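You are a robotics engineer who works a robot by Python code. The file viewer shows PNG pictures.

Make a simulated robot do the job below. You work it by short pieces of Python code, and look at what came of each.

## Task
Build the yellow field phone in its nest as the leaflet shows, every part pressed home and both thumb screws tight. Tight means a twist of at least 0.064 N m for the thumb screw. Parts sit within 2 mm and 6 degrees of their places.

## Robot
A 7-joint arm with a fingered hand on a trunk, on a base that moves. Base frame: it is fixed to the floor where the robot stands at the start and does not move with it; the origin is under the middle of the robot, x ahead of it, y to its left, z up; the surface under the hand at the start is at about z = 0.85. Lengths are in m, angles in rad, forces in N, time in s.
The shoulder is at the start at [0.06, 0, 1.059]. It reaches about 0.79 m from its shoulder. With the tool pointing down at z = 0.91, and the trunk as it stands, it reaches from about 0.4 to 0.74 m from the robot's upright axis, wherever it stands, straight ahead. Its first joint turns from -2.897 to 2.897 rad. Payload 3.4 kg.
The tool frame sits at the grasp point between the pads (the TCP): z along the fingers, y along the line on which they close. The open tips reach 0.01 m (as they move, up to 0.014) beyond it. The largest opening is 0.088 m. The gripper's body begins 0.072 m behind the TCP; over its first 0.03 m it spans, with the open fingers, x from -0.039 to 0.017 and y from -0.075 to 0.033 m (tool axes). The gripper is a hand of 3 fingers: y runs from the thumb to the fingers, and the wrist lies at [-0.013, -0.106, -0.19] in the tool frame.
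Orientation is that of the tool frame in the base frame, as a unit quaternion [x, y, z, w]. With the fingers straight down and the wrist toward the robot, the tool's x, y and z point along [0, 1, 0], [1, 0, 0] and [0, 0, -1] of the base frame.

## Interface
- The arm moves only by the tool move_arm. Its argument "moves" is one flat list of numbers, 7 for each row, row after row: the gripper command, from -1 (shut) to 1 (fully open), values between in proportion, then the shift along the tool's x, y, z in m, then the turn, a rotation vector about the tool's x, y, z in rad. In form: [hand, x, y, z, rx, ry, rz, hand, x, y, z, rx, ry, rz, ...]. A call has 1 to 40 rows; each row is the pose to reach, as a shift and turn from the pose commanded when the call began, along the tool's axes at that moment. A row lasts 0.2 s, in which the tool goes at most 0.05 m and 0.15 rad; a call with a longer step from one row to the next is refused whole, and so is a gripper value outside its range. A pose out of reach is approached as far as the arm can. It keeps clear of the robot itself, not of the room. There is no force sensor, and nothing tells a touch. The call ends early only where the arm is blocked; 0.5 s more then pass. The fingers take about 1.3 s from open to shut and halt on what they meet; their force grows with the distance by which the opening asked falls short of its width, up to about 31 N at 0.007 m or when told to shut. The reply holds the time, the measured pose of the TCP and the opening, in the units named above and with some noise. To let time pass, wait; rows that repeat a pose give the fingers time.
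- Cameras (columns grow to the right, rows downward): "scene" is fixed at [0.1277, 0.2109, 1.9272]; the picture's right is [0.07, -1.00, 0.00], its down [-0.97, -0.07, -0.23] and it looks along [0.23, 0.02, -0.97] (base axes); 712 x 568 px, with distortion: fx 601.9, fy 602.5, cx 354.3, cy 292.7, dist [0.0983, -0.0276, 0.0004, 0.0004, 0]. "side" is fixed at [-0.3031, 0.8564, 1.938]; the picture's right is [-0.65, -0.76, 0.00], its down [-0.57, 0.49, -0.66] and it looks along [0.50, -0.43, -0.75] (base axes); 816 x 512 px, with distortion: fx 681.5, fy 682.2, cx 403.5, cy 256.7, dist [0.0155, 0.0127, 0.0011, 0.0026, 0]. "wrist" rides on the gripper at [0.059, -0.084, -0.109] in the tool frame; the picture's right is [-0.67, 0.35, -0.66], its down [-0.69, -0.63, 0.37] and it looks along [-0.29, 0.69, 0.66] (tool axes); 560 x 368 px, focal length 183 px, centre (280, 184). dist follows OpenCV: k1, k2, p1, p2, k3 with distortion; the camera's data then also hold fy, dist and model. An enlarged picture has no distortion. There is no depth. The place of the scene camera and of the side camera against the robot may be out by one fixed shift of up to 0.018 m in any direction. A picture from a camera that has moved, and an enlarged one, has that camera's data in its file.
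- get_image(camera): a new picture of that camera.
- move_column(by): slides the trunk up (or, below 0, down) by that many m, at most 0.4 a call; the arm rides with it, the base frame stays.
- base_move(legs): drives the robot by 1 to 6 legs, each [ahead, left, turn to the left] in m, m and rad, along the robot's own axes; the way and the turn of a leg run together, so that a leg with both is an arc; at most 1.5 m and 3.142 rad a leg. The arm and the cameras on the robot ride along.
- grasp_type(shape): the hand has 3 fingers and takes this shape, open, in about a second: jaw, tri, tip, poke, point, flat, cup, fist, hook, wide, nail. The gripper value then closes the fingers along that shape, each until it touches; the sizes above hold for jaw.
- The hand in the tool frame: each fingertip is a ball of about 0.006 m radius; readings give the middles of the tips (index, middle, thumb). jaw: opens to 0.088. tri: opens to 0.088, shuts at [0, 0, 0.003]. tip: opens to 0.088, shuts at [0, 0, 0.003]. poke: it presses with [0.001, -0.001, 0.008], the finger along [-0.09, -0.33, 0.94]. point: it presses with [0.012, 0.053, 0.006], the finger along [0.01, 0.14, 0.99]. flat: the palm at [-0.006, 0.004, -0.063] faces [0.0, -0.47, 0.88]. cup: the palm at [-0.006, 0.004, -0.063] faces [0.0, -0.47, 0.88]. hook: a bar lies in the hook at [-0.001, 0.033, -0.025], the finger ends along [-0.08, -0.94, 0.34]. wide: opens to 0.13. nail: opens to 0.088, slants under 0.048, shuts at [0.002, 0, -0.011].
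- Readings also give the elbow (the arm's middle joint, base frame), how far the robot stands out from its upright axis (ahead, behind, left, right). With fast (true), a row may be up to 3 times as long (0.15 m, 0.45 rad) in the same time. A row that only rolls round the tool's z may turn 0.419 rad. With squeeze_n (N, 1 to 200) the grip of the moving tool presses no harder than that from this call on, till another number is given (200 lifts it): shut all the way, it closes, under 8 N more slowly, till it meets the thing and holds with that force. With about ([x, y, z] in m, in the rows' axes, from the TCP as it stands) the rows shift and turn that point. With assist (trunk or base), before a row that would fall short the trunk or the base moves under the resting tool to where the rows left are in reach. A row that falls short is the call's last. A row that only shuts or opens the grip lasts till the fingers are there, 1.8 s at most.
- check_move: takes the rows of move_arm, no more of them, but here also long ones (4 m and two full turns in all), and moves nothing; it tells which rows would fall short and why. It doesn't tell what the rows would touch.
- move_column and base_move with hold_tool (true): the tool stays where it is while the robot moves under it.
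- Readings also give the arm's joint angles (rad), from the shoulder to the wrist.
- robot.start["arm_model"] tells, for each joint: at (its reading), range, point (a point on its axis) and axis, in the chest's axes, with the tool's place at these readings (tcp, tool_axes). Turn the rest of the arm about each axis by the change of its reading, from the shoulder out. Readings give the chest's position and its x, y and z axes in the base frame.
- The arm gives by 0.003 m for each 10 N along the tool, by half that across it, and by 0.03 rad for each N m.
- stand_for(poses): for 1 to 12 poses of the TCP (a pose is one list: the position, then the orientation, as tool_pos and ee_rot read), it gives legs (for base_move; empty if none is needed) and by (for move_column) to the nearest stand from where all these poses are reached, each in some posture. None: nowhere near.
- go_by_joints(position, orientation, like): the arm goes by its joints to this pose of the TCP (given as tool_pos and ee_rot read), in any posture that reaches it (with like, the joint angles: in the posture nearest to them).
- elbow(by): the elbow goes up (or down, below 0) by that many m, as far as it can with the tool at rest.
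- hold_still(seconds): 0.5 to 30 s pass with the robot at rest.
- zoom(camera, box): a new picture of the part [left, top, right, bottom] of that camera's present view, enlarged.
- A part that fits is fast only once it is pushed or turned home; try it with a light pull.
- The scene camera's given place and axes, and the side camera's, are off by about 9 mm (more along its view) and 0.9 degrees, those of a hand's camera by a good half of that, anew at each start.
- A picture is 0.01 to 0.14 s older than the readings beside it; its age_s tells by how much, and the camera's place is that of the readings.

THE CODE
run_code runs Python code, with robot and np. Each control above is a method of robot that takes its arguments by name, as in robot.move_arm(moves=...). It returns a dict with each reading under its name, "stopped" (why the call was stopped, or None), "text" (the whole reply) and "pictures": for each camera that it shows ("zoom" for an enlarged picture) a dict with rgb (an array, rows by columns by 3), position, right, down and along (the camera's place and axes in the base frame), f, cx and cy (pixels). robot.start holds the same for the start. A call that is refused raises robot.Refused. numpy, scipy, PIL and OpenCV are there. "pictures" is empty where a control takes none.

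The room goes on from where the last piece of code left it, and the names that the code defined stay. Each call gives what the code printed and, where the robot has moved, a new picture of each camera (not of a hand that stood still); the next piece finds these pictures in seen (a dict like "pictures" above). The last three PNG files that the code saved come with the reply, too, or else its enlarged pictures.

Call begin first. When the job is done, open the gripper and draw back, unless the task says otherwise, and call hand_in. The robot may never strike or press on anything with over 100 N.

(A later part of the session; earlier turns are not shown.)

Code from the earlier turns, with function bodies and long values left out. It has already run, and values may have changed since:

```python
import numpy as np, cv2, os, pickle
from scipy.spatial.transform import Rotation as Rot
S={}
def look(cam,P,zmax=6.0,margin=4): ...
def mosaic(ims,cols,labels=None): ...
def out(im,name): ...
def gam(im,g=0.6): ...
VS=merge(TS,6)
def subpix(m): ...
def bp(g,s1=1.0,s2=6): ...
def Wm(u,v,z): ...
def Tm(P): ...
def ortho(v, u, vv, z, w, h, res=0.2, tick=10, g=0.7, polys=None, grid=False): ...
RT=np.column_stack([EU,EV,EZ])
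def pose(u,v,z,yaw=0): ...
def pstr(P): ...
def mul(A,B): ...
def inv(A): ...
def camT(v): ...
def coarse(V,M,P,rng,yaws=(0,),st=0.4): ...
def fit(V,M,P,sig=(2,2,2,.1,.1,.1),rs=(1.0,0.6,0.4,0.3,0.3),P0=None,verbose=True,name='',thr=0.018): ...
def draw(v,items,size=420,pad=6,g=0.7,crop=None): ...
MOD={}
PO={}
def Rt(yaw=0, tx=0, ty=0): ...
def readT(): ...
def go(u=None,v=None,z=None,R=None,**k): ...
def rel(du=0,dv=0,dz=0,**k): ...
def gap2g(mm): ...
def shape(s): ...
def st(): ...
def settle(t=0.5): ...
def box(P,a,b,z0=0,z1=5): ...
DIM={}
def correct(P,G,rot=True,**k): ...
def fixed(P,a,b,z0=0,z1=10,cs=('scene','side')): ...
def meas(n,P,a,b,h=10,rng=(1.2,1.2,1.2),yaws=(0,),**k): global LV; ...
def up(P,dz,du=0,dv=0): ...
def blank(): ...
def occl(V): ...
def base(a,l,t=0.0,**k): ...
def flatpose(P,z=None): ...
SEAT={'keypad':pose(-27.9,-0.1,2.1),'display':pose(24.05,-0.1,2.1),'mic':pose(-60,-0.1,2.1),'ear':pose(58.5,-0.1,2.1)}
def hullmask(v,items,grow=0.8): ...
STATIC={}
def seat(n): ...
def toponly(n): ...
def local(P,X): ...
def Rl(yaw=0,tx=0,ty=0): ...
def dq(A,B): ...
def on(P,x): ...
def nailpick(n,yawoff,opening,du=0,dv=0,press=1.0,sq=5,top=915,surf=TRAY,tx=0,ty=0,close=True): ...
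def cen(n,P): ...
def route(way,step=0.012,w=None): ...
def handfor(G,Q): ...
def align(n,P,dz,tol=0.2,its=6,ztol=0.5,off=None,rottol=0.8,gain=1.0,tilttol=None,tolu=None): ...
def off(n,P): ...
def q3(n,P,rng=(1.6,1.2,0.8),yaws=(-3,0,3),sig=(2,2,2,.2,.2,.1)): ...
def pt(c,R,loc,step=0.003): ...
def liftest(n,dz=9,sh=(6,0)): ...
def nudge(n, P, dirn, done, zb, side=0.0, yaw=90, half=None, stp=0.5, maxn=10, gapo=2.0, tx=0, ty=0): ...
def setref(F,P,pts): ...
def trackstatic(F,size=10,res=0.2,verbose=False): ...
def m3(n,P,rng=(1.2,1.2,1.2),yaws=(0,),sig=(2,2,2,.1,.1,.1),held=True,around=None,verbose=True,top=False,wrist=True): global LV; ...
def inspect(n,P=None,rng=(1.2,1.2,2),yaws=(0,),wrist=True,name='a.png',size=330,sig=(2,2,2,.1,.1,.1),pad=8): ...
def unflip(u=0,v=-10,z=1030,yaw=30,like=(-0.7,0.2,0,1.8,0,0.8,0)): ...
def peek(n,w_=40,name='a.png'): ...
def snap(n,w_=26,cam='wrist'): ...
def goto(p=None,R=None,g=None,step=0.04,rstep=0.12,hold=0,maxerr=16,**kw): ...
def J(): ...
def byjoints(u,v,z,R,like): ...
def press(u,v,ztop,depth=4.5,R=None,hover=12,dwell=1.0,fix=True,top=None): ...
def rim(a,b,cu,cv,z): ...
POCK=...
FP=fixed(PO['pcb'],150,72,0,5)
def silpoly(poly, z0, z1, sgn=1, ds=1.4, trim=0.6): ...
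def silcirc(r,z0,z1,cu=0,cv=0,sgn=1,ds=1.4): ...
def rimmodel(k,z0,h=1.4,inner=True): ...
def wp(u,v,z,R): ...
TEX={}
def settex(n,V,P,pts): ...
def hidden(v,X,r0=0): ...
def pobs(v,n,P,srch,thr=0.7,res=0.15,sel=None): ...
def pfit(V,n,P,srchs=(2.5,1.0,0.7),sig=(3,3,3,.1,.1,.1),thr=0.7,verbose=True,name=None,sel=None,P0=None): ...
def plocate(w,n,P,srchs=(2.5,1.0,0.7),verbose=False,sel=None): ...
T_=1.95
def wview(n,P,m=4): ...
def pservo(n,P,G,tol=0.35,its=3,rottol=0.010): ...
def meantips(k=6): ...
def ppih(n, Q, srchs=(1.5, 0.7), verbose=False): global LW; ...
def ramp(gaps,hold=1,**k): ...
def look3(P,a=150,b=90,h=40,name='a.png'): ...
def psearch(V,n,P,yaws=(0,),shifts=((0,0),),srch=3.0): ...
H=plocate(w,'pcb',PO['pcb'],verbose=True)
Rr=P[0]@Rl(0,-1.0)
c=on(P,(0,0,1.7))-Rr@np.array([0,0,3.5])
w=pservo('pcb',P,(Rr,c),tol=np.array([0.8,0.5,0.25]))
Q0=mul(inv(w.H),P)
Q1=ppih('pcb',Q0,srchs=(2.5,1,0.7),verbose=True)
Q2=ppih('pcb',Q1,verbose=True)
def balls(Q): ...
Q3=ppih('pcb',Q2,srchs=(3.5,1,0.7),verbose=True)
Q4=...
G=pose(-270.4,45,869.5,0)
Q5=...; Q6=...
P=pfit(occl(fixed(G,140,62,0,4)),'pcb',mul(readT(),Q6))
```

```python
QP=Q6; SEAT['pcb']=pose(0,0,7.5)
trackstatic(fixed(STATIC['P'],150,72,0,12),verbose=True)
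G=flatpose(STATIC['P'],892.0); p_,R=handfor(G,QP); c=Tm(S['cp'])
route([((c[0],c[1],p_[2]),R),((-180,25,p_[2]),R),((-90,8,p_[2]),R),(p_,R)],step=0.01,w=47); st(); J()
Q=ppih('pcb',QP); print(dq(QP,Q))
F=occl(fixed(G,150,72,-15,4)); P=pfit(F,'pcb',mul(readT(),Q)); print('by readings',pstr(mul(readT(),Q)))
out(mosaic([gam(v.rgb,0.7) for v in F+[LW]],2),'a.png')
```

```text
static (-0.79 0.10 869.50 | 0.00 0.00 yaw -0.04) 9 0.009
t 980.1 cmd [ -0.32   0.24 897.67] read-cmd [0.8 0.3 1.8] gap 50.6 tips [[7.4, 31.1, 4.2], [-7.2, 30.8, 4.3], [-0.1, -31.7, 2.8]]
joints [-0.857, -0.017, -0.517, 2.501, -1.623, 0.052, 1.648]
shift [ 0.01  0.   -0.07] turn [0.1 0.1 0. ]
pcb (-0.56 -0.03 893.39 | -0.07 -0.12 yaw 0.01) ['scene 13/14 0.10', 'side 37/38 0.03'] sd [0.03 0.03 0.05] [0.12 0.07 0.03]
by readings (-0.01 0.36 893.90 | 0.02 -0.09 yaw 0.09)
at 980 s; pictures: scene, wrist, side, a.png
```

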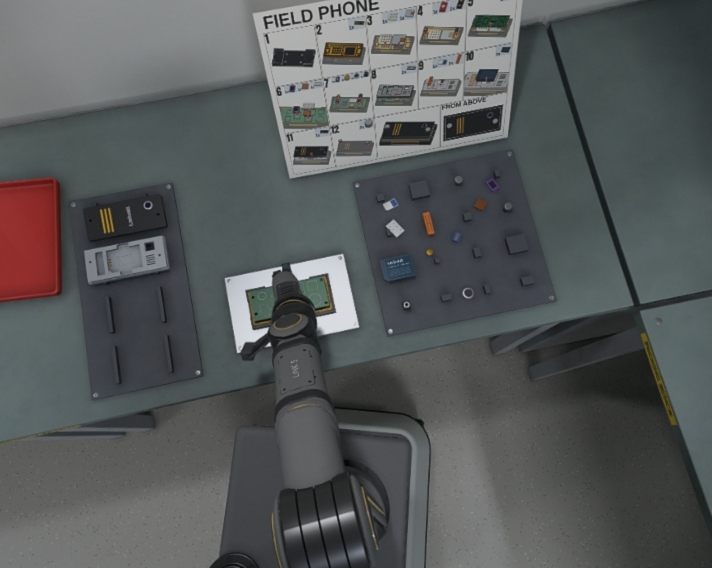

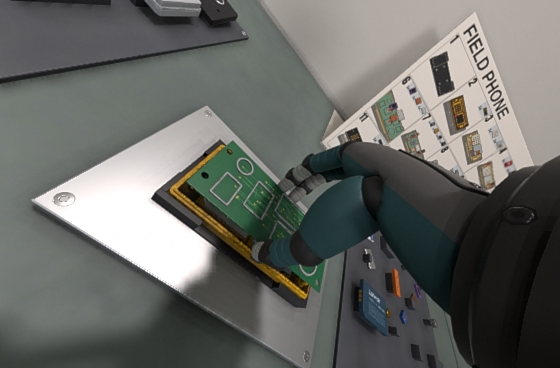

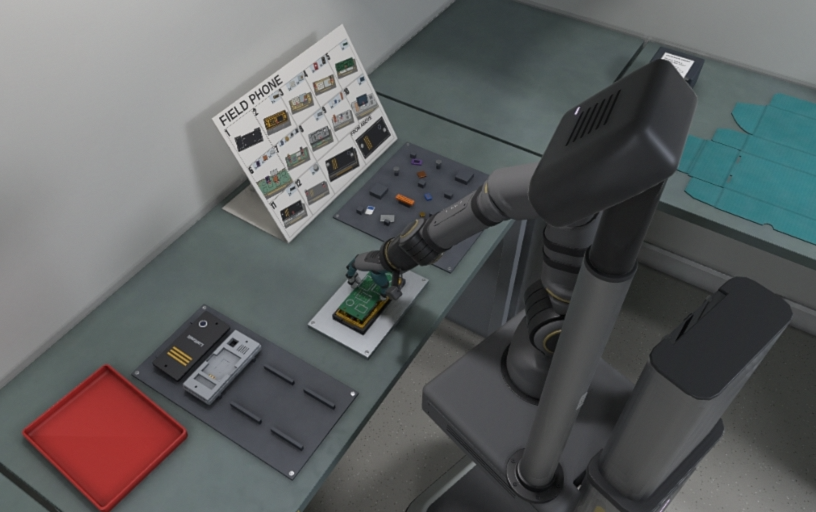

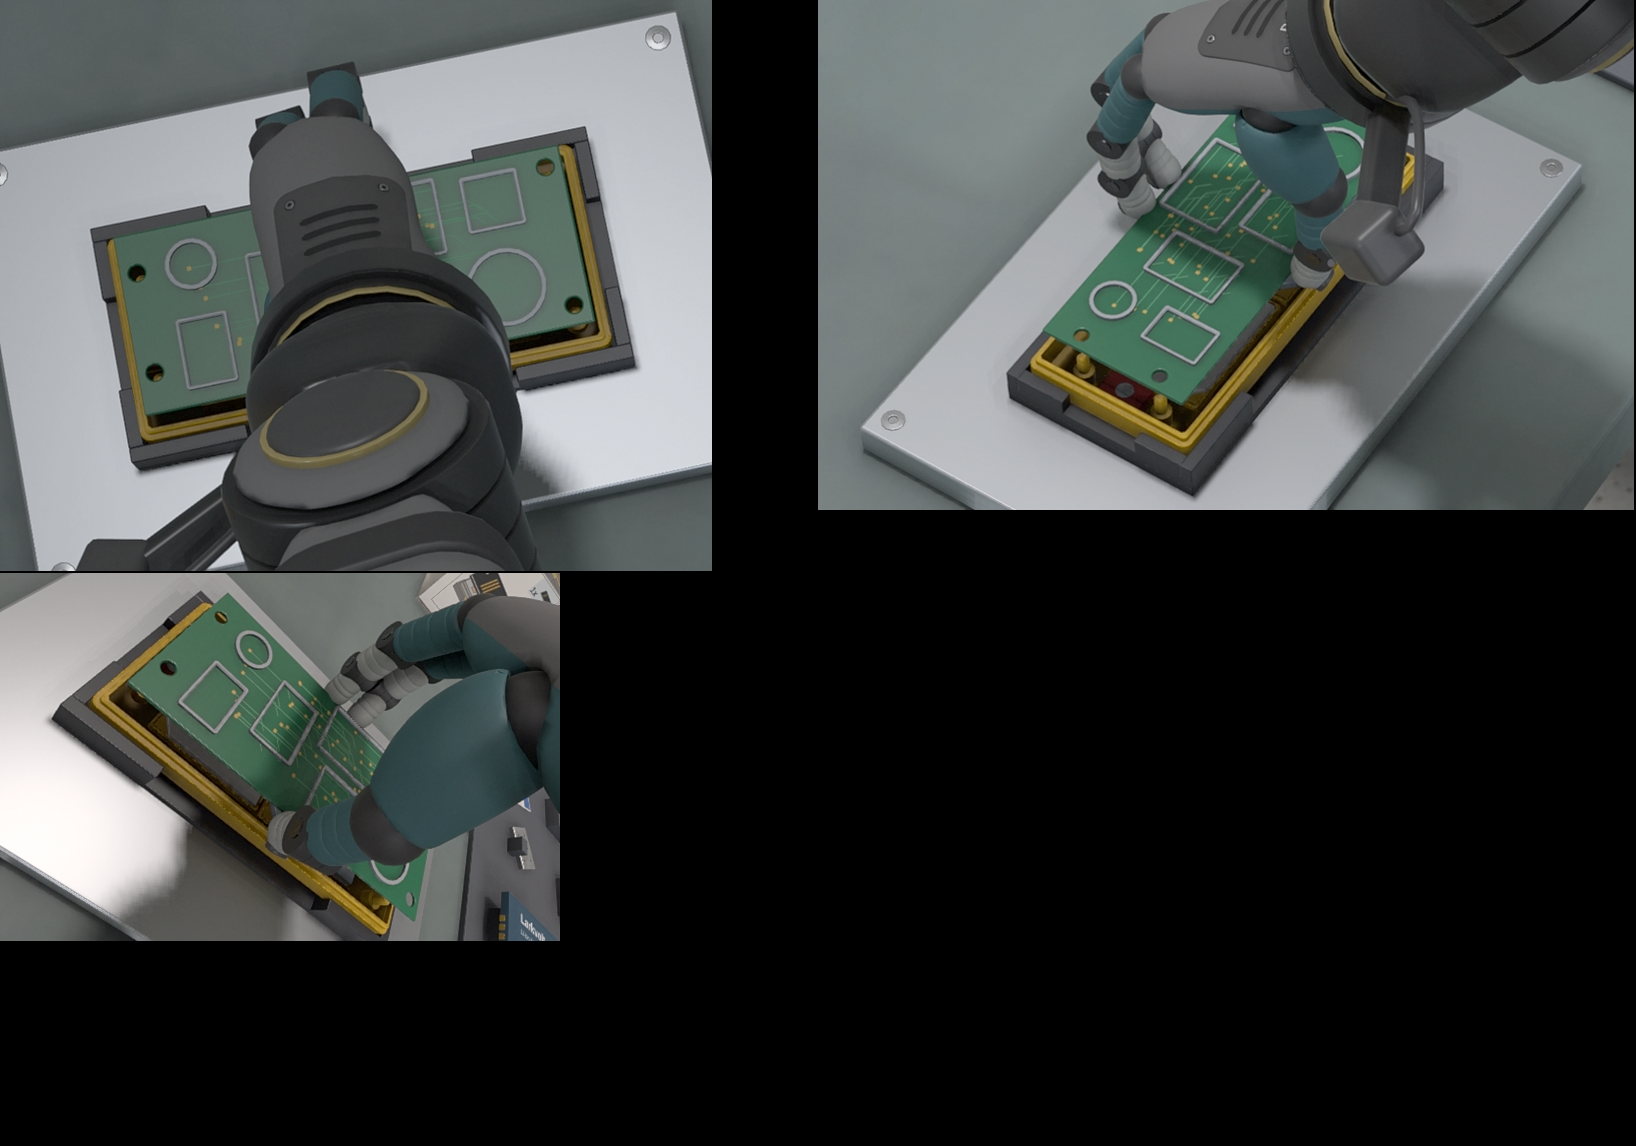

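```python
def pmeas(n,P,srchs=(1.5,0.7),verbose=True,**k):
    global LV
    a,b,h=DIM[n]; LV=occl(fixed(P,a+12,b+12,-6,h)); return pfit(LV,n,P,srchs,verbose=verbose,**k)
def plower(n,P,G,zs,tol=0.25,rottol=0.25,its=2):
    for z in zs:
        for it in range(its+1):
            e=G[1]-P[1]; d=np.where(abs(e[:2])>tol,e[:2]*0.8,0); dz=z-P[1][2] if it==0 else 0
            rv=Rot.from_matrix(G[0]@P[0].T).as_rotvec(); rv=rv*(abs(np.degrees(rv))>np.array([3,2,1])*rottol)*0.7
            if it and not d.any() and not rv.any(): break
            P0=(Rot.from_rotvec(rv).as_matrix()@P[0],P[1]+[d[0],d[1],dz]); correct(P,P0,step=0.0015)
            P=pmeas(n,P0)
            if P[1][2]>P0[1][2]+1.3: print('hung up'); return P
    return P
G=flatpose(STATIC['P'],877)
P=plower('pcb',P,G,[888,885.6]); st(); J()
out(mosaic([gam(v.rgb,0.7) for v in LV],2),'a.png')
```

```text
pcb (-0.93 -0.45 888.55 | -0.23 -0.17 yaw -0.04) ['scene 15/15 0.08', 'side 36/38 0.03'] sd [0.02 0.02 0.05] [0.11 0.07 0.03]
pcb (-0.55 0.02 887.59 | -0.24 -0.21 yaw -0.06) ['scene 15/15 0.09', 'side 36/38 0.03'] sd [0.03 0.02 0.05] [0.11 0.07 0.03]
pcb (-0.97 0.25 885.59 | -0.15 -0.21 yaw -0.05) ['scene 15/15 0.10', 'side 37/39 0.04'] sd [0.02 0.02 0.05] [0.12 0.07 0.03]
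t 985.2 cmd [ -0.32   0.67 890.3 ] read-cmd [ 0.   0.  -0.6] gap 50.6 tips [[7.4, 31.1, 4.2], [-7.2, 30.8, 4.3], [-0.1, -31.7, 2.8]]
joints [-0.831, 0.016, -0.489, 2.503, -2.234, 0.052, 2.269]
at 985 s; pictures: scene, wrist, side, a.png
```

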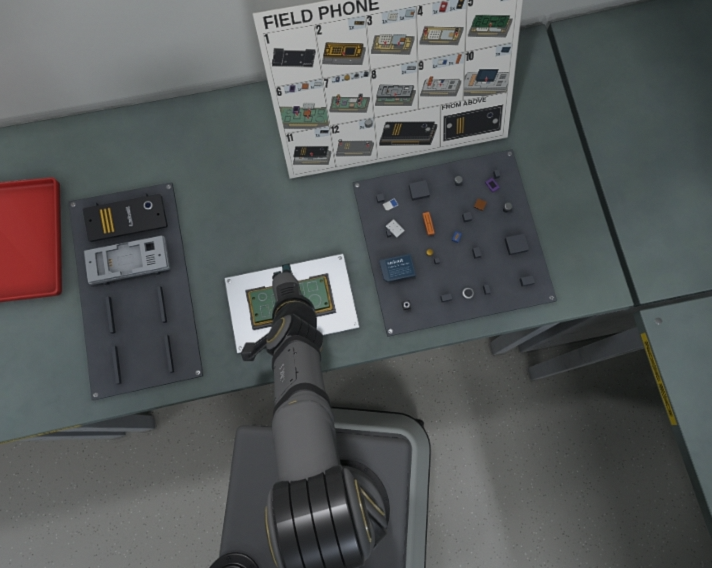

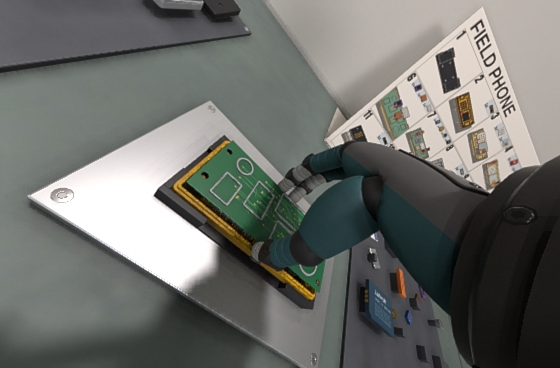

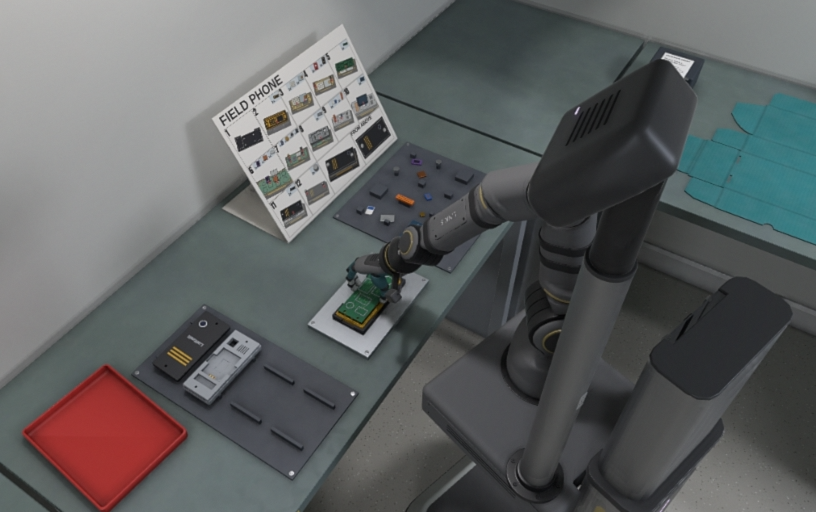

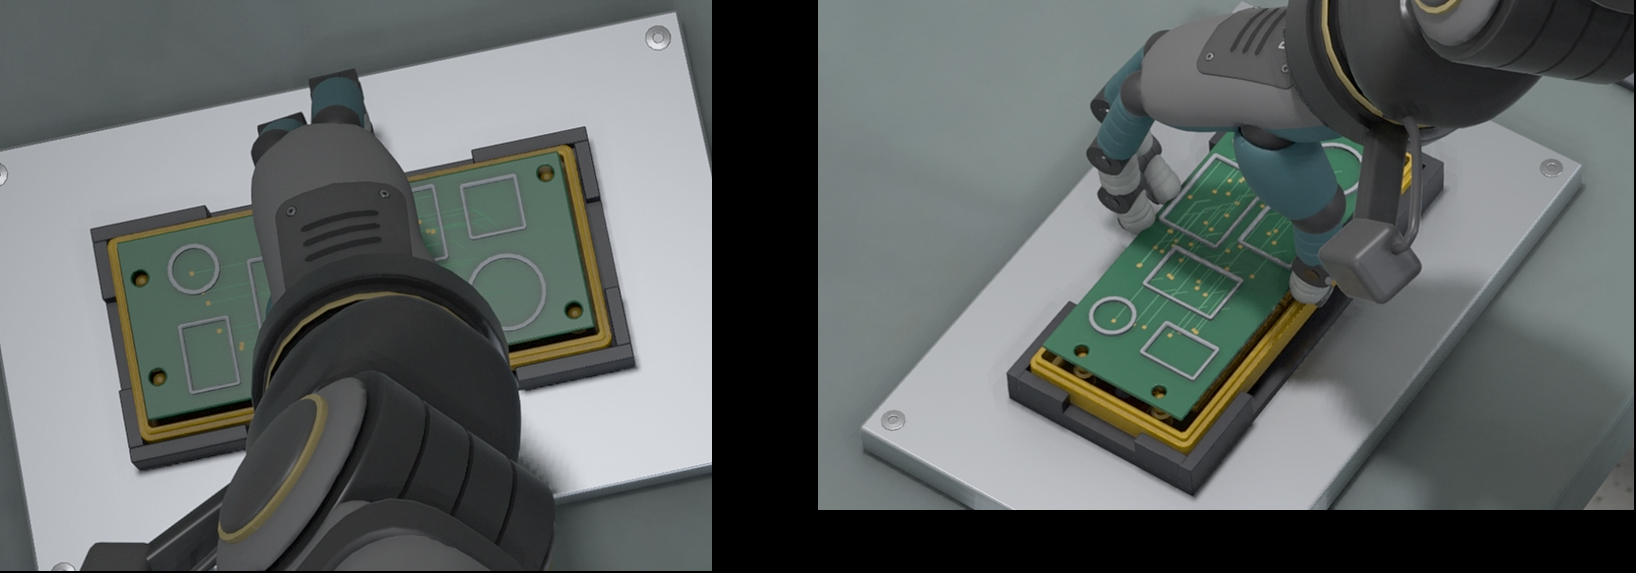

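```python
rel(dz=-1.7,step=0.0008); settle(); P=pmeas('pcb',up(P,-1.7)); st(); J()
if abs(P[1][:2]-G[1][:2]).max()<0.7:
    ramp([53,57,61],hold=2); st(); rel(dz=12,step=0.004); settle()
    LV=occl(fixed(G,150,74,-2,10)); P=psearch(LV,'pcb',G,shifts=((0,0),)); 
    if TEX['pcb']['n']<15: P=psearch(LV,'pcb',up(G,5))
out(mosaic([gam(v.rgb,0.7) for v in LV],2),'a.png')
```

```text
pcb (-0.62 -0.06 883.79 | -0.18 -0.25 yaw -0.08) ['scene 15/15 0.09', 'side 37/39 0.04'] sd [0.02 0.02 0.05] [0.11 0.07 0.03]
t 986.9 cmd [ -0.32   0.67 888.6 ] read-cmd [ 0.4 -0.8  0.7] gap 50.6 tips [[7.4, 31.1, 4.2], [-7.2, 30.8, 4.3], [-0.1, -31.7, 2.8]]
joints [-0.803, 0.021, -0.463, 2.505, -2.347, 0.056, 2.384]
t 988.9 cmd [ -0.32   0.67 888.6 ] read-cmd [ 0.4 -0.8  0.6] gap 62.8 tips [[8.2, 35.4, 3.5], [-6.9, 36.7, 4.1], [0.1, -36.3, 2.2]]
pcb (-0.68 -0.07 876.81 | -0.10 -0.01 yaw -0.12) ['scene 13/13 0.11', 'side 45/46 0.03'] sd [0.03 0.02 0.05] [0.11 0.06 0.03]
at 991 s; pictures: scene, wrist, side, a.png
```

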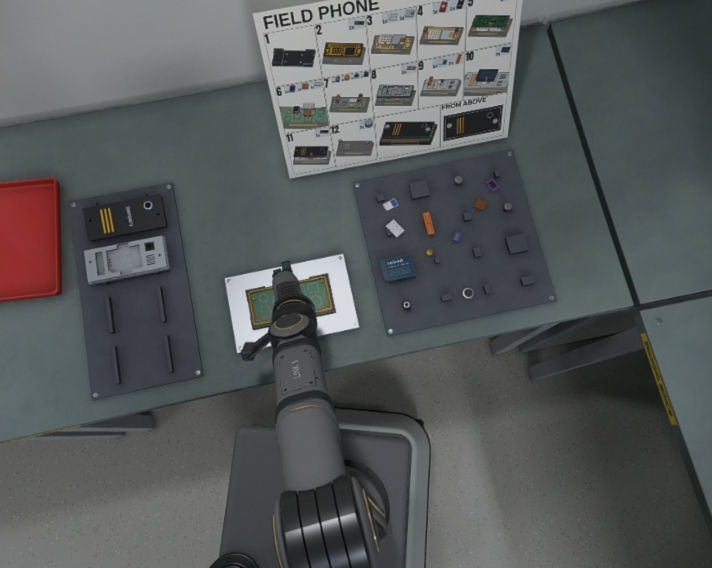

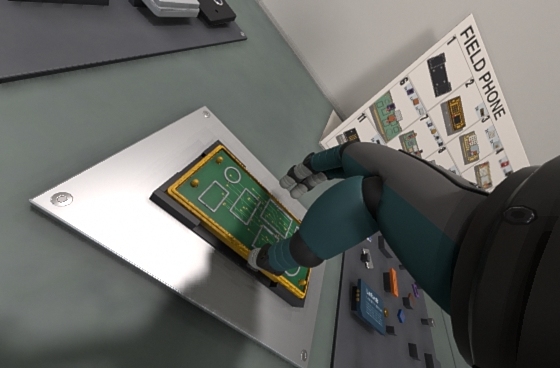

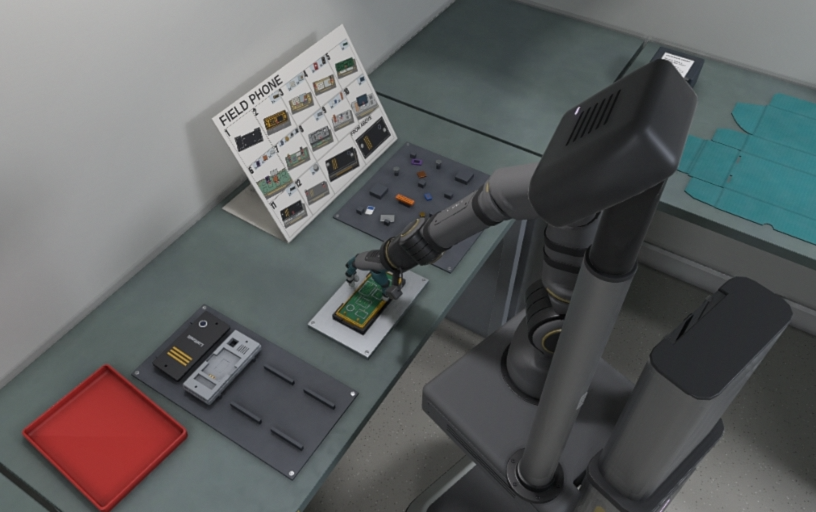

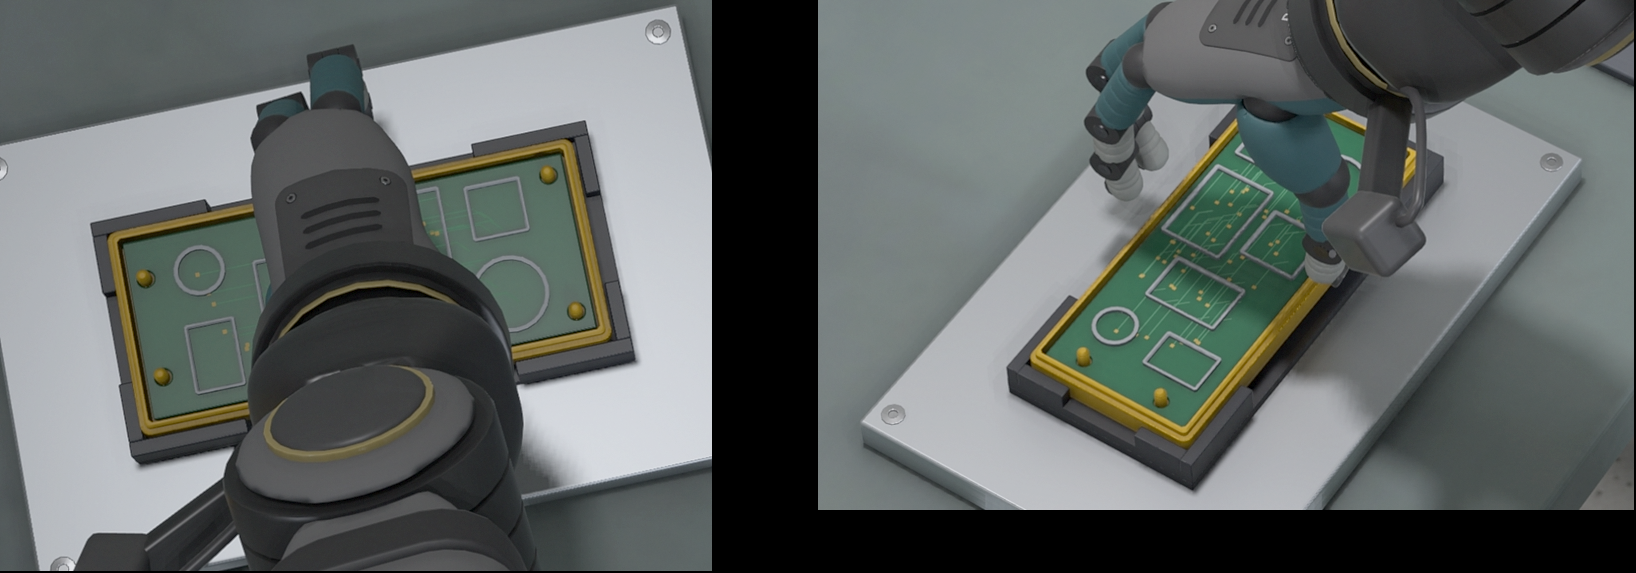

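```python
route([((0,0,950),Rt(0)),((-100,-5,990),Rt(0))],step=0.02); J()
x,y,h=S['r']['robot x, y, heading']; base(0.04-x,-y,-h); st()
byjoints(20,-10,1000,Rt(90),(0.28,0.94,1.27,1.665,-0.4,0.82,-0.95))
shape('poke'); go(25,60,925,Rt(90),step=0.025); settle(); J()
FP2=fixed(G,150,74,-2,10); P=pfit(FP2,'pcb',P)
out(np.vstack([ortho(v,0,0,878.8,156,76,0.15) for v in FP2]),'a.png')
```

```text
joints [-1.124, -0.206, -0.384, 2.316, -0.721, 0.524, 0.974]
base [0.0417, -0.0034, -0.001]
t 996.9 cmd [139.6    2.74 988.2 ] read-cmd [0. 0. 0.] gap 62.9 tips [[8.2, 35.4, 3.5], [-6.6, 37.5, 4.2], [0.1, -36.3, 2.2]]
joints [0.482, 0.73, 1.503, 1.854, -0.264, 0.838, -0.874]
t 1000.5 cmd [  20.  -10. 1000.] read-cmd [-0.4 -0.3  1.3] gap 62.9 tips [[8.2, 35.4, 3.5], [-6.6, 37.5, 4.2], [0.1, -36.3, 2.2]]
joints [0.243, 0.955, 1.22, 1.628, -0.384, 0.812, -0.99]
pcb (-0.67 -0.03 876.78 | -0.06 0.01 yaw -0.06) ['scene 45/48 0.08', 'side 51/51 0.04'] sd [0.01 0.01 0.03] [0.09 0.05 0.02]
at 1004 s; pictures: scene, wrist, side, a.png
```

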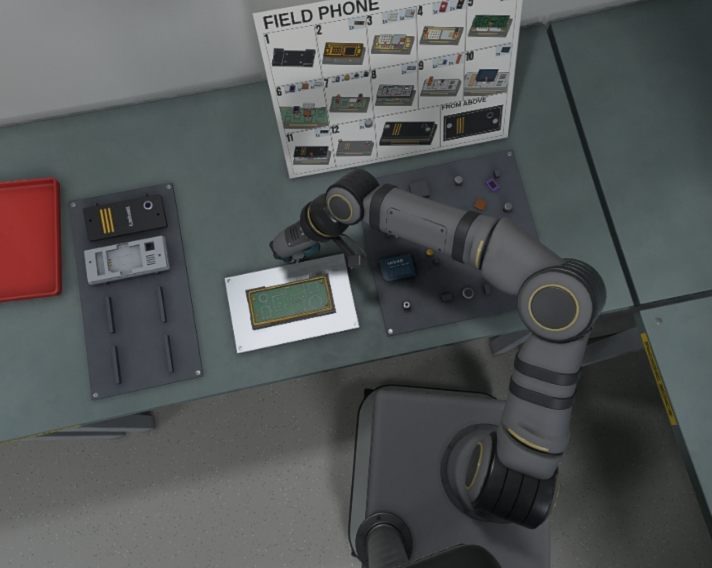

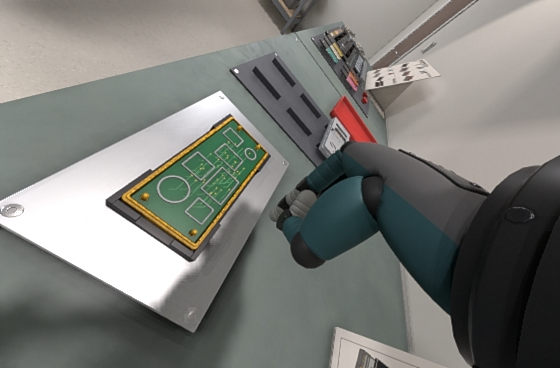

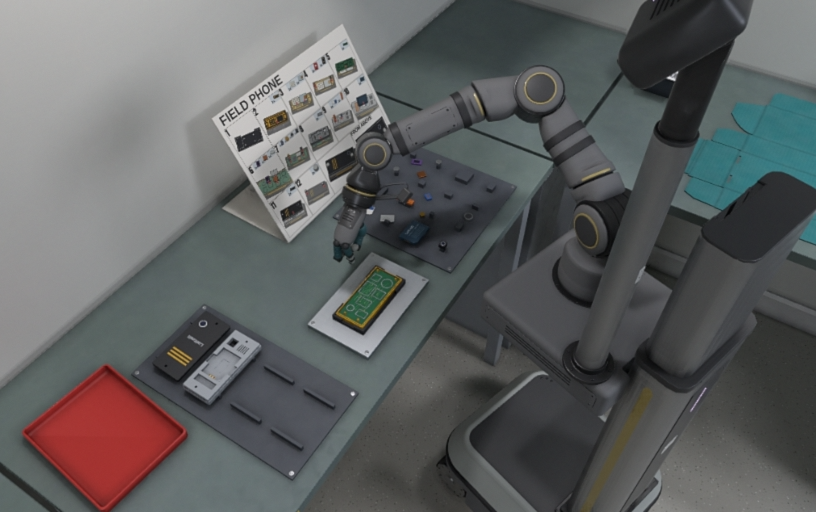

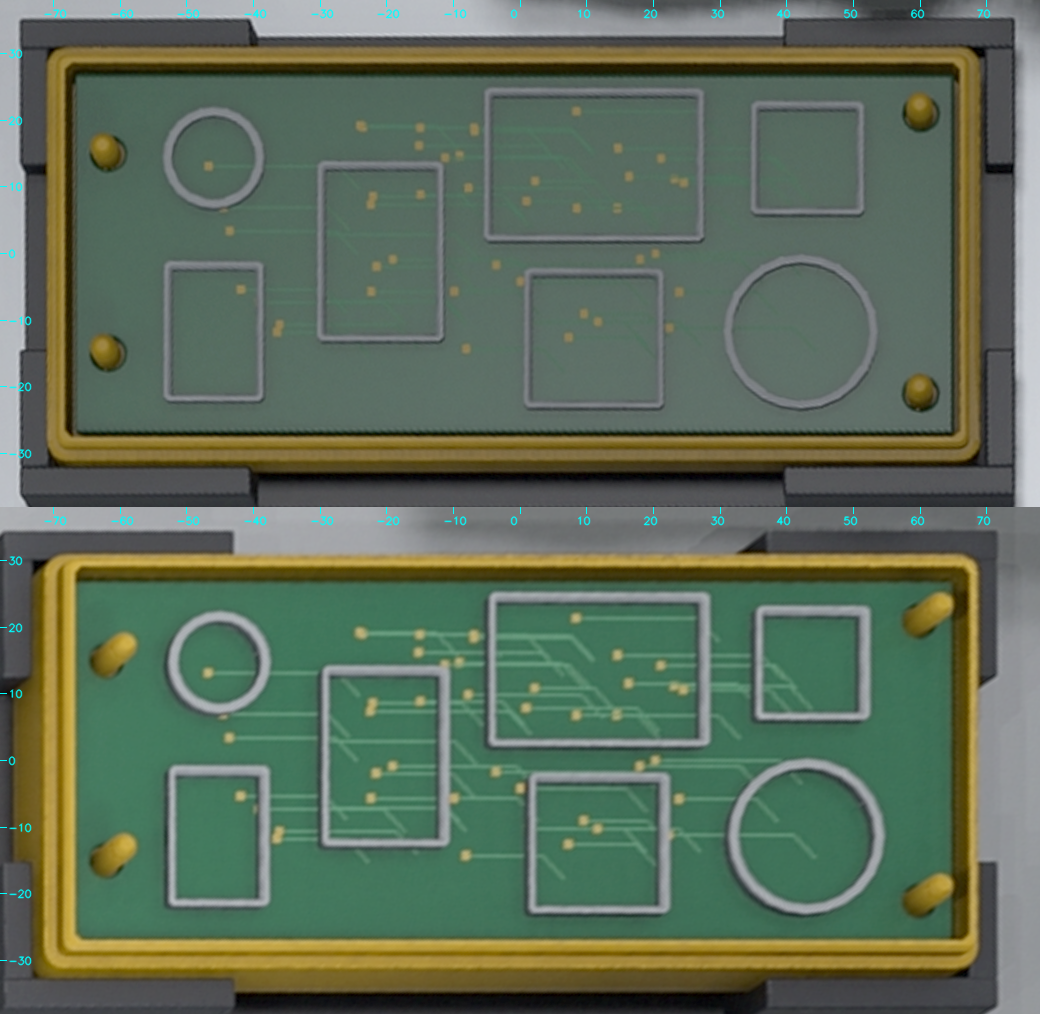

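```python
PB=flatpose(P,876.78)
w=wview('pcb',PB); plocate(w,'pcb',PB,verbose=True)
TEX['pcb']['refs']=[(FP2[0],PB),(FP2[1],PB),(w,PB),TEX['pcb']['refs'][2]]; TEX['pcb']['cache']={}
BASE={'n':'pcb','P':PB}
def fixpos():
    global LW
    LW=wview(BASE['n'],BASE['P'],m=-10); return plocate(LW,BASE['n'],BASE['P'])
for u_,v_ in ((-4,-10),(-53,1),(55,2.5)):
    press(u_,v_,878.7,depth=6.0,top=905); P=pmeas('pcb',PB)
go(z=915,step=0.01); go(25,60,925,step=0.025); settle(); P=pmeas('pcb',PB); blank()
```

```text
plocate (-1.34 -1.74 876.52 | -0.04 -0.01 yaw -0.01) ['wrist 45/51 0.05'] sd [0.09 0.01 0.13] [0.09 0.07 0.03]
  corr [ 0.1  0.4 -0.5]
  press give 6.8 ball [ -5.9  -9.8 885.4] tip [ -5.1 -10.2 885.5]
pcb (-0.67 -0.16 876.75 | 0.07 0.01 yaw -0.07) ['scene 11/11 0.08', 'side 36/36 0.03'] sd [0.03 0.02 0.05] [0.12 0.07 0.04]
  corr [-0.5  0.7  0.2]
  press give 6.3 ball [-56.    0.2 885.4] tip [-55.6  -0.9 886.1]
pcb (-0.85 0.26 876.73 | 0.12 0.05 yaw -0.07) ['scene 27/27 0.08', 'side 40/40 0.03'] sd [0.02 0.02 0.03] [0.12 0.06 0.03]
  corr [-0.7 -0.  -0.2]
  press give 6.1 ball [ 53.6   2.2 884.3] tip [ 54.6   0.6 884.1]
pcb (-1.31 0.17 876.77 | -0.01 0.04 yaw -0.01) ['scene 45/45 0.05', 'side 51/51 0.04'] sd [0.01 0.01 0.03] [0.09 0.05 0.02]
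pcb (-1.31 0.17 876.79 | -0.01 -0.01 yaw -0.01) ['scene 51/51 0.04', 'side 51/51 0.04'] sd [0.01 0.01 0.03] [0.08 0.05 0.02]
at 1035 s; pictures: scene, wrist, side, a.png
```

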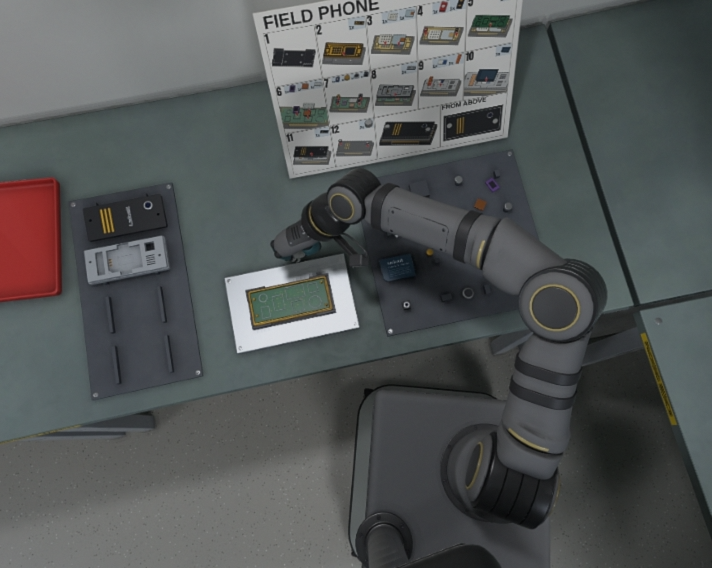

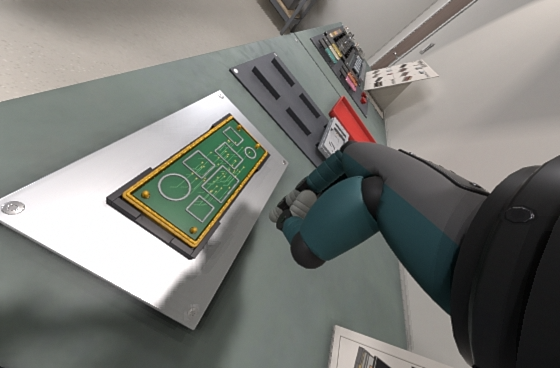

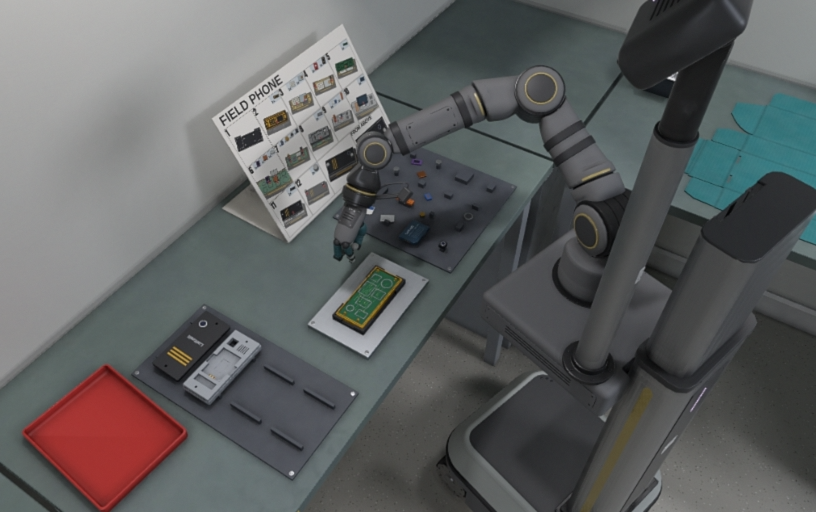

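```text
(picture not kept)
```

```python
PB=flatpose(P,876.78); BASE['P']=PB; HP=STATIC['P']
def rimc(v,Pb,k,z):
    cu,cv,a,b=POCK[k]; b=b or a; R=RT@Pb[0]; res=0.1
    im=v.plane(Wm(*on(Pb,(cu,cv,z))),R[:,0],R[:,1],(a+8)/1000,(b+8)/1000,res/1000).astype(np.float32)
    g=bp(im[...,2],1,12); t=g[::-1,::-1][15:-15,15:-15].copy(); d,s=subpix(cv2.matchTemplate(g,t,cv2.TM_CCOEFF_NORMED))
    return np.array([cu+d[0]*res/2,cv-d[1]*res/2]).round(2)
for k in POCK: print(k,[rimc(v,Pb,k,T_+1.2) for v,Pb in ((LV[0],PB),(LV[1],PB),(FP[0],pose(-270.40,45.06,866.2)),(FP[1],pose(-270.40,45.06,866.2)))])
ims=[]
for n in ('purple','brown','shield','blue','motor','spk'):
    ims.append(ortho(VS,PO[n][1][0],PO[n][1][1],858,90,90,0.25))
out(mosaic(ims,3),'a.png')
for n in ('purple','brown','shield','blue','motor','spk','cam'): print(n,pstr(PO[n]),len(MOD[n]))
```

```text
motor [array([-45.18,  14.15], dtype=float32), array([-45.07,  14.14], dtype=float32), array([-45.17,  14.08], dtype=float32), array([-45.12,  14.17], dtype=float32)]
blue [array([-45.18, -11.89], dtype=float32), array([-45.13, -11.93], dtype=float32), array([-45.1 , -12.01], dtype=float32), array([-45.13, -11.95], dtype=float32)]
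purple [array([-20.21,   0.15], dtype=float32), array([-20.16,   0.09], dtype=float32), array([-20.14,   0.04], dtype=float32), array([-20.14,   0.08], dtype=float32)]
shield [array([11.75, 13.19], dtype=float32), array([11.8 , 13.13], dtype=float32), array([11.81, 13.06], dtype=float32), array([11.84, 13.11], dtype=float32)]
brown [array([ 11.75, -12.78], dtype=float32), array([ 11.83, -12.85], dtype=float32), array([ 11.83, -12.95], dtype=float32), array([ 11.86, -12.91], dtype=float32)]
cam [array([43.72, 14.23], dtype=float32), array([43.79, 14.13], dtype=float32), array([43.77, 14.09], dtype=float32), array([43.82, 14.12], dtype=float32)]
spk [array([ 42.77, -11.76], dtype=float32), array([ 42.93, -11.82], dtype=float32), array([ 42.75, -11.84], dtype=float32), array([ 42.87, -11.77], dtype=float32)]
purple (408.08 142.96 854.20 | 0.00 0.00 yaw 21.34) 232
brown (376.59 110.25 854.20 | 0.00 0.00 yaw -37.41) 200
shield (212.29 98.38 854.20 | 0.00 0.00 yaw -59.46) 280
blue (318.96 58.36 854.20 | 0.00 0.00 yaw -36.62) 172
motor (263.87 40.23 854.23 | 0.26 -0.14 yaw -0.00) 104
spk (313.00 -48.70 854.20 | 0.00 0.00 yaw -0.62) 240
cam (198.21 -49.46 866.20 | 0.00 0.00 yaw -0.46) 261
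at 1035 s; pictures: a.png
```

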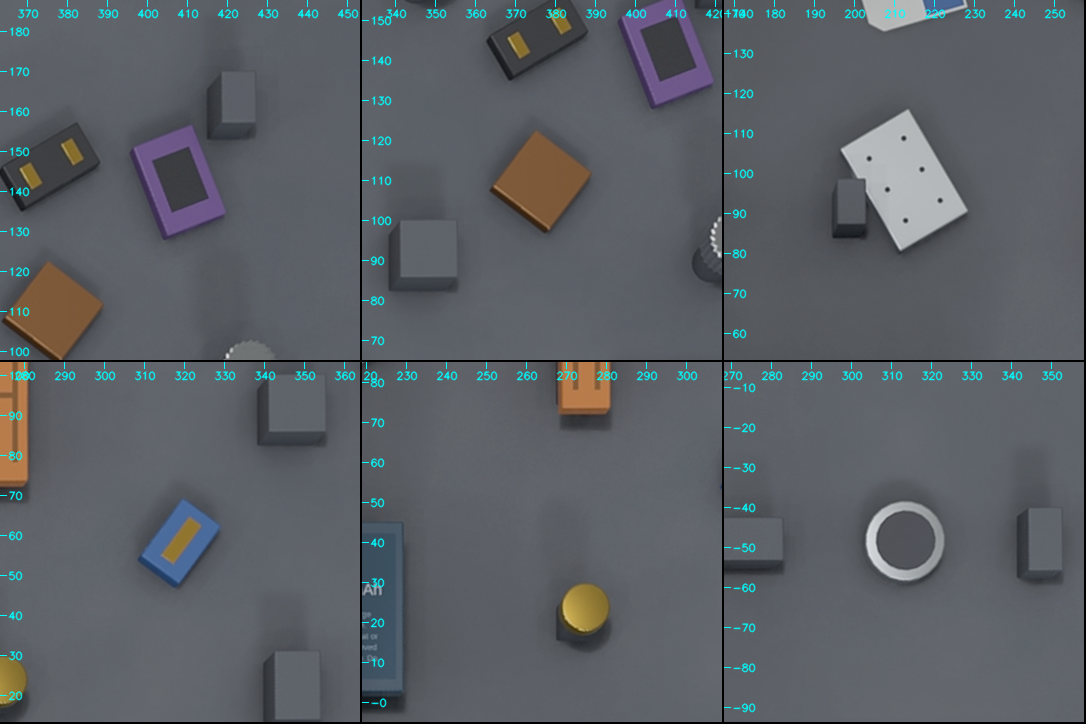

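```python
NOM={'motor':(-45,14),'blue':(-45,-12),'purple':(-20,0),'shield':(12,13),'brown':(12,-13),'cam':(44,14),'spk':(43,-12)}
for k,(x,y) in NOM.items(): SEAT[k]=pose(x-0.17,y+0.11,T_)
STATIC['P']=PB
C=camT(LV[1])[1]; X=np.array([200,0,1000.]); e=(X-C)/np.linalg.norm(X-C); yw=np.degrees(np.arctan2(-e[1],e[0]))
yw=np.degrees(np.arctan2(e[1],e[0])); best=max([(abs(Rl(yw,0,t_)[:,0]@e),t_) for t_ in (-40,40)]); print(yw,best)
route([((60,30,990),Rt(90)),(X,Rt(60)),(X,Rt(yw,0,best[1]))],step=0.03); J()
shape('nail'); ims=[]
for gp in (28,18):
    goto(g=gap2g(gp),hold=3,squeeze_n=5); settle(); st(); H=readT()
    v=look('side',[Wm(*on(H,(0,i*60,k))) for i in (-1,1) for k in (-80,10)]); R=S['R']
    res=0.2; im=gam(v.plane(Wm(*on(H,(2,0,-30))),R[:,1],-R[:,2],0.13,0.08,res/1000),0.6)
    for y in range(-60,61,10):
        for z in range(-60,1,10): cv2.circle(im,(int(y/res+im.shape[1]/2),int((z+30)/res+im.shape[0]/2)),2,(255,0,0) if y==0 or z==0 else (0,255,255),-1)
    ims.append(im)
out(mosaic(ims,2),'a.png')
```

```text
29.334502348184568 (np.float64(0.9988186088687573), 40)
joints [1.283, 0.794, 1.529, 2.091, 0.138, 0.789, -0.52]
t 1046.4 cmd [ 200.   -0. 1000.] read-cmd [-0.3 -0.2 -1. ] gap 28.9 tips [[0.5, 20.2, -11.9], [-8.0, -2.2, -38.9], [0.7, -21.8, -12.3]]
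t 1048.6 cmd [ 200.   -0. 1000.] read-cmd [-0.6 -0.4 -1.1] gap 19.1 tips [[1.7, 14.9, -11.5], [-7.0, -3.0, -39.1], [2.1, -15.8, -12.2]]
at 1049 s; pictures: scene, wrist, side, a.png
```

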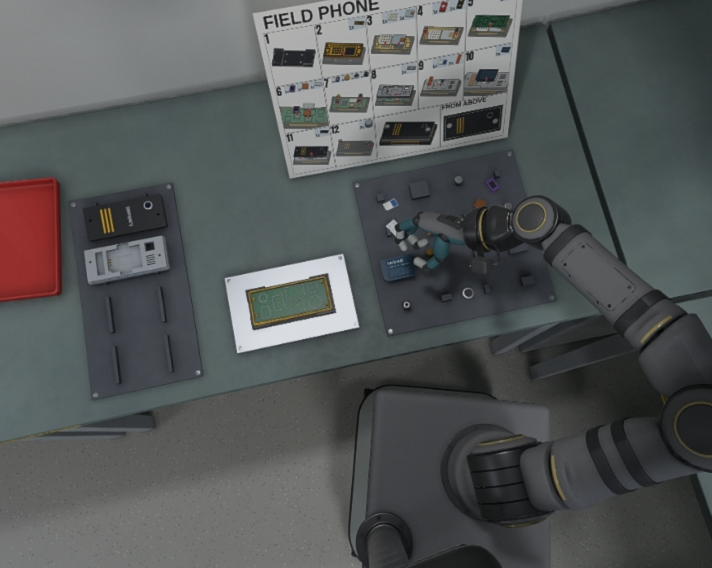

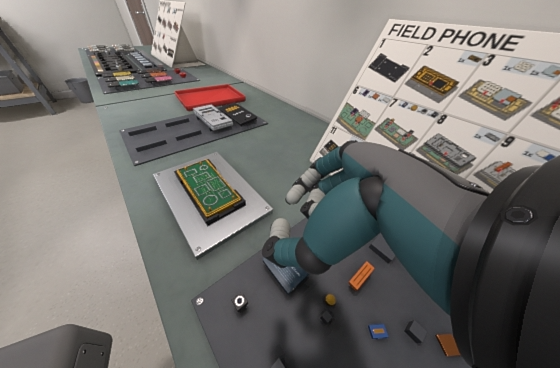

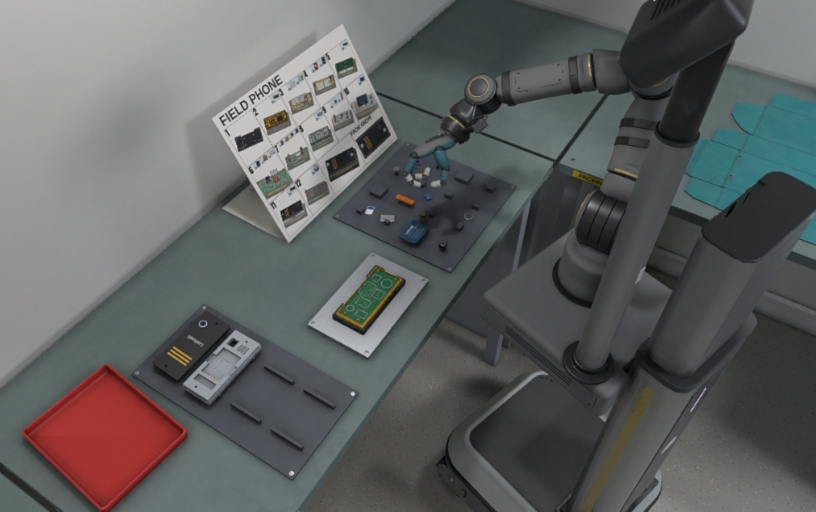

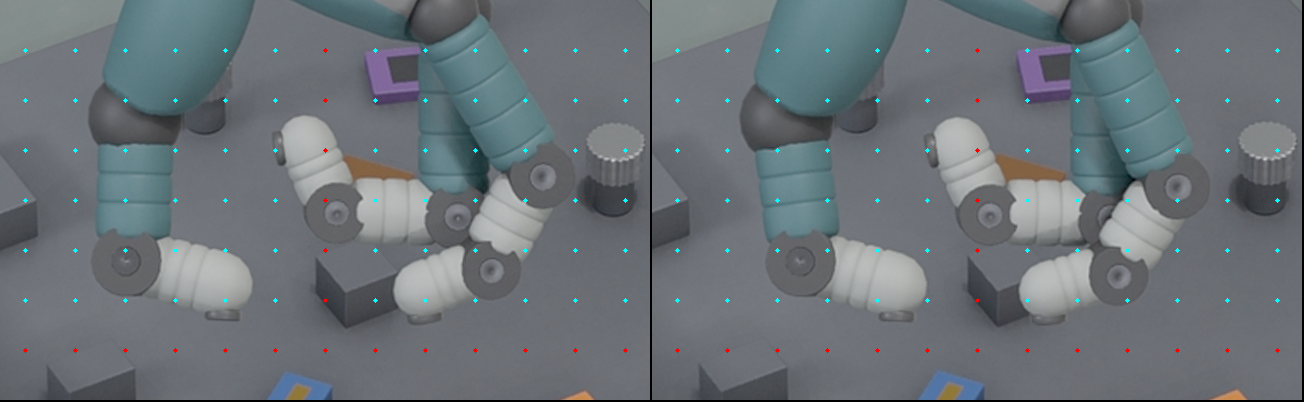

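```python
src='''
def basesel(x): return all(not(abs(x[0]-SEAT[k][1][0])<DIM[k][0]/2+3.5 and abs(x[1]-SEAT[k][1][1])<DIM[k][1]/2+3.5) or x[2]>SEAT[k][1][2]+DIM[k][2]-0.8 for k in BASE.get('placed',[]))
def trackbase(F,verbose=False):
    P=pfit(F,BASE['n'],BASE['P'],srchs=(1.5,0.6),sig=(1,1,.01,.0002,.0002,.01),verbose=verbose,sel=basesel)
    if TEX[BASE['n']]['n']>=4: BASE['P']=STATIC['P']=flatpose(P,BASE['P'][1][2])
    else: print('base not seen')
def fixpos():
    global LW
    LW=wview(BASE['n'],BASE['P'],m=-10); return plocate(LW,BASE['n'],BASE['P'],sel=basesel)
def m3(n,P,rng=(1.2,1.2,1.2),yaws=(0,),sig=(2,2,2,.2,.2,.1),held=True,around=None,verbose=True,top=False,wrist=True):
    global LV
    a,b,h=DIM[n]; F=fixed(P,a,b,0,h); M=toponly(n) if top else MOD[n]
    w=None
    if wrist:
        c=flatpose(seat(n)); c=(c[0],c[1]+(BASE['P'][1]-c[1])*[0.25,0.5,0]); w=look('wrist',box(P,a+4,b+4,-2,h)+box(c,around or 70,46,0,2))
    LV=F+([w] if w is not None else [])
    if held: occl(LV)
    for v in LV: v.mask=hullmask(v,[(MOD[n],P)],grow=2.0)
    trackbase(F)
    if w is not None: plocate(w,BASE['n'],BASE['P'],sel=basesel); w.n=TEX[BASE['n']]['n']
    for v in LV: v.mask=None
    Q=coarse(LV,M,P,rng,yaws); Q=fit(LV,M,Q,sig=sig,P0=P,rs=(1.0,0.7,0.5,0.35,0.3),verbose=False)
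    if verbose: fit(LV,M,Q,sig=sig,P0=P,rs=(0.3,),name=n+' off seat '+pstr(mul(inv(seat(n)),Q))+(' [%d]'%w.n if w is not None else '')+' abs')
    return Q
def show3(n,P,name='a.png',size=380,pad=8):
    out(mosaic([draw(v,[(MOD[n][::2],P)],size=size,pad=pad) for v in LV],3),name)
'''
open('/workdir/lib10.py','a').write(src); exec(src); BASE['placed']=[]
route([((200,40,980),Rt(30))],step=0.03); J()
P=meas('shield',PO['shield'],30,20,4,rng=(0.8,0.8,0),sig=(1,1,.02,.002,.002,.05)); 
nailpick('shield',90,39,close=False)
w=look('wrist',box(PO['shield'],70,50,0,15)); out(gam(w.rgb,0.7),'a.png')
```

```text
joints [1.358, 0.318, 1.756, 2.197, -0.044, 0.424, -0.468]
shield (212.22 98.32 854.20 | 0.03 0.00 yaw -59.35) ['scene 35/210 0.13', 'side 94/180 0.12'] sd [0.05 0.05 0.02]
servo 2 d=[ 0.01  0.1  -0.25] rot(mrad)=[-5.   0.6 -1.1]
servo 2 d=[-0.28 -0.1  -1.21] rot(mrad)=[-4.5 -0.2 -1.7]
t 1060.8 cmd [213.67  99.9  852.04] read-cmd [-0.4 -1.3  0.6] gap 40.0 tips [[0.6, 25.6, -10.7], [-7.0, -3.0, -39.1], [1.3, -26.2, -11.9]]
t 1062.0 cmd [213.67  99.9  848.75] read-cmd [0.6 0.7 1.1] gap 39.8 tips [[0.5, 25.2, -10.8], [-7.0, -3.0, -39.1], [1.3, -26.2, -11.9]]
at 1062 s; pictures: scene, wrist, side, a.png
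```

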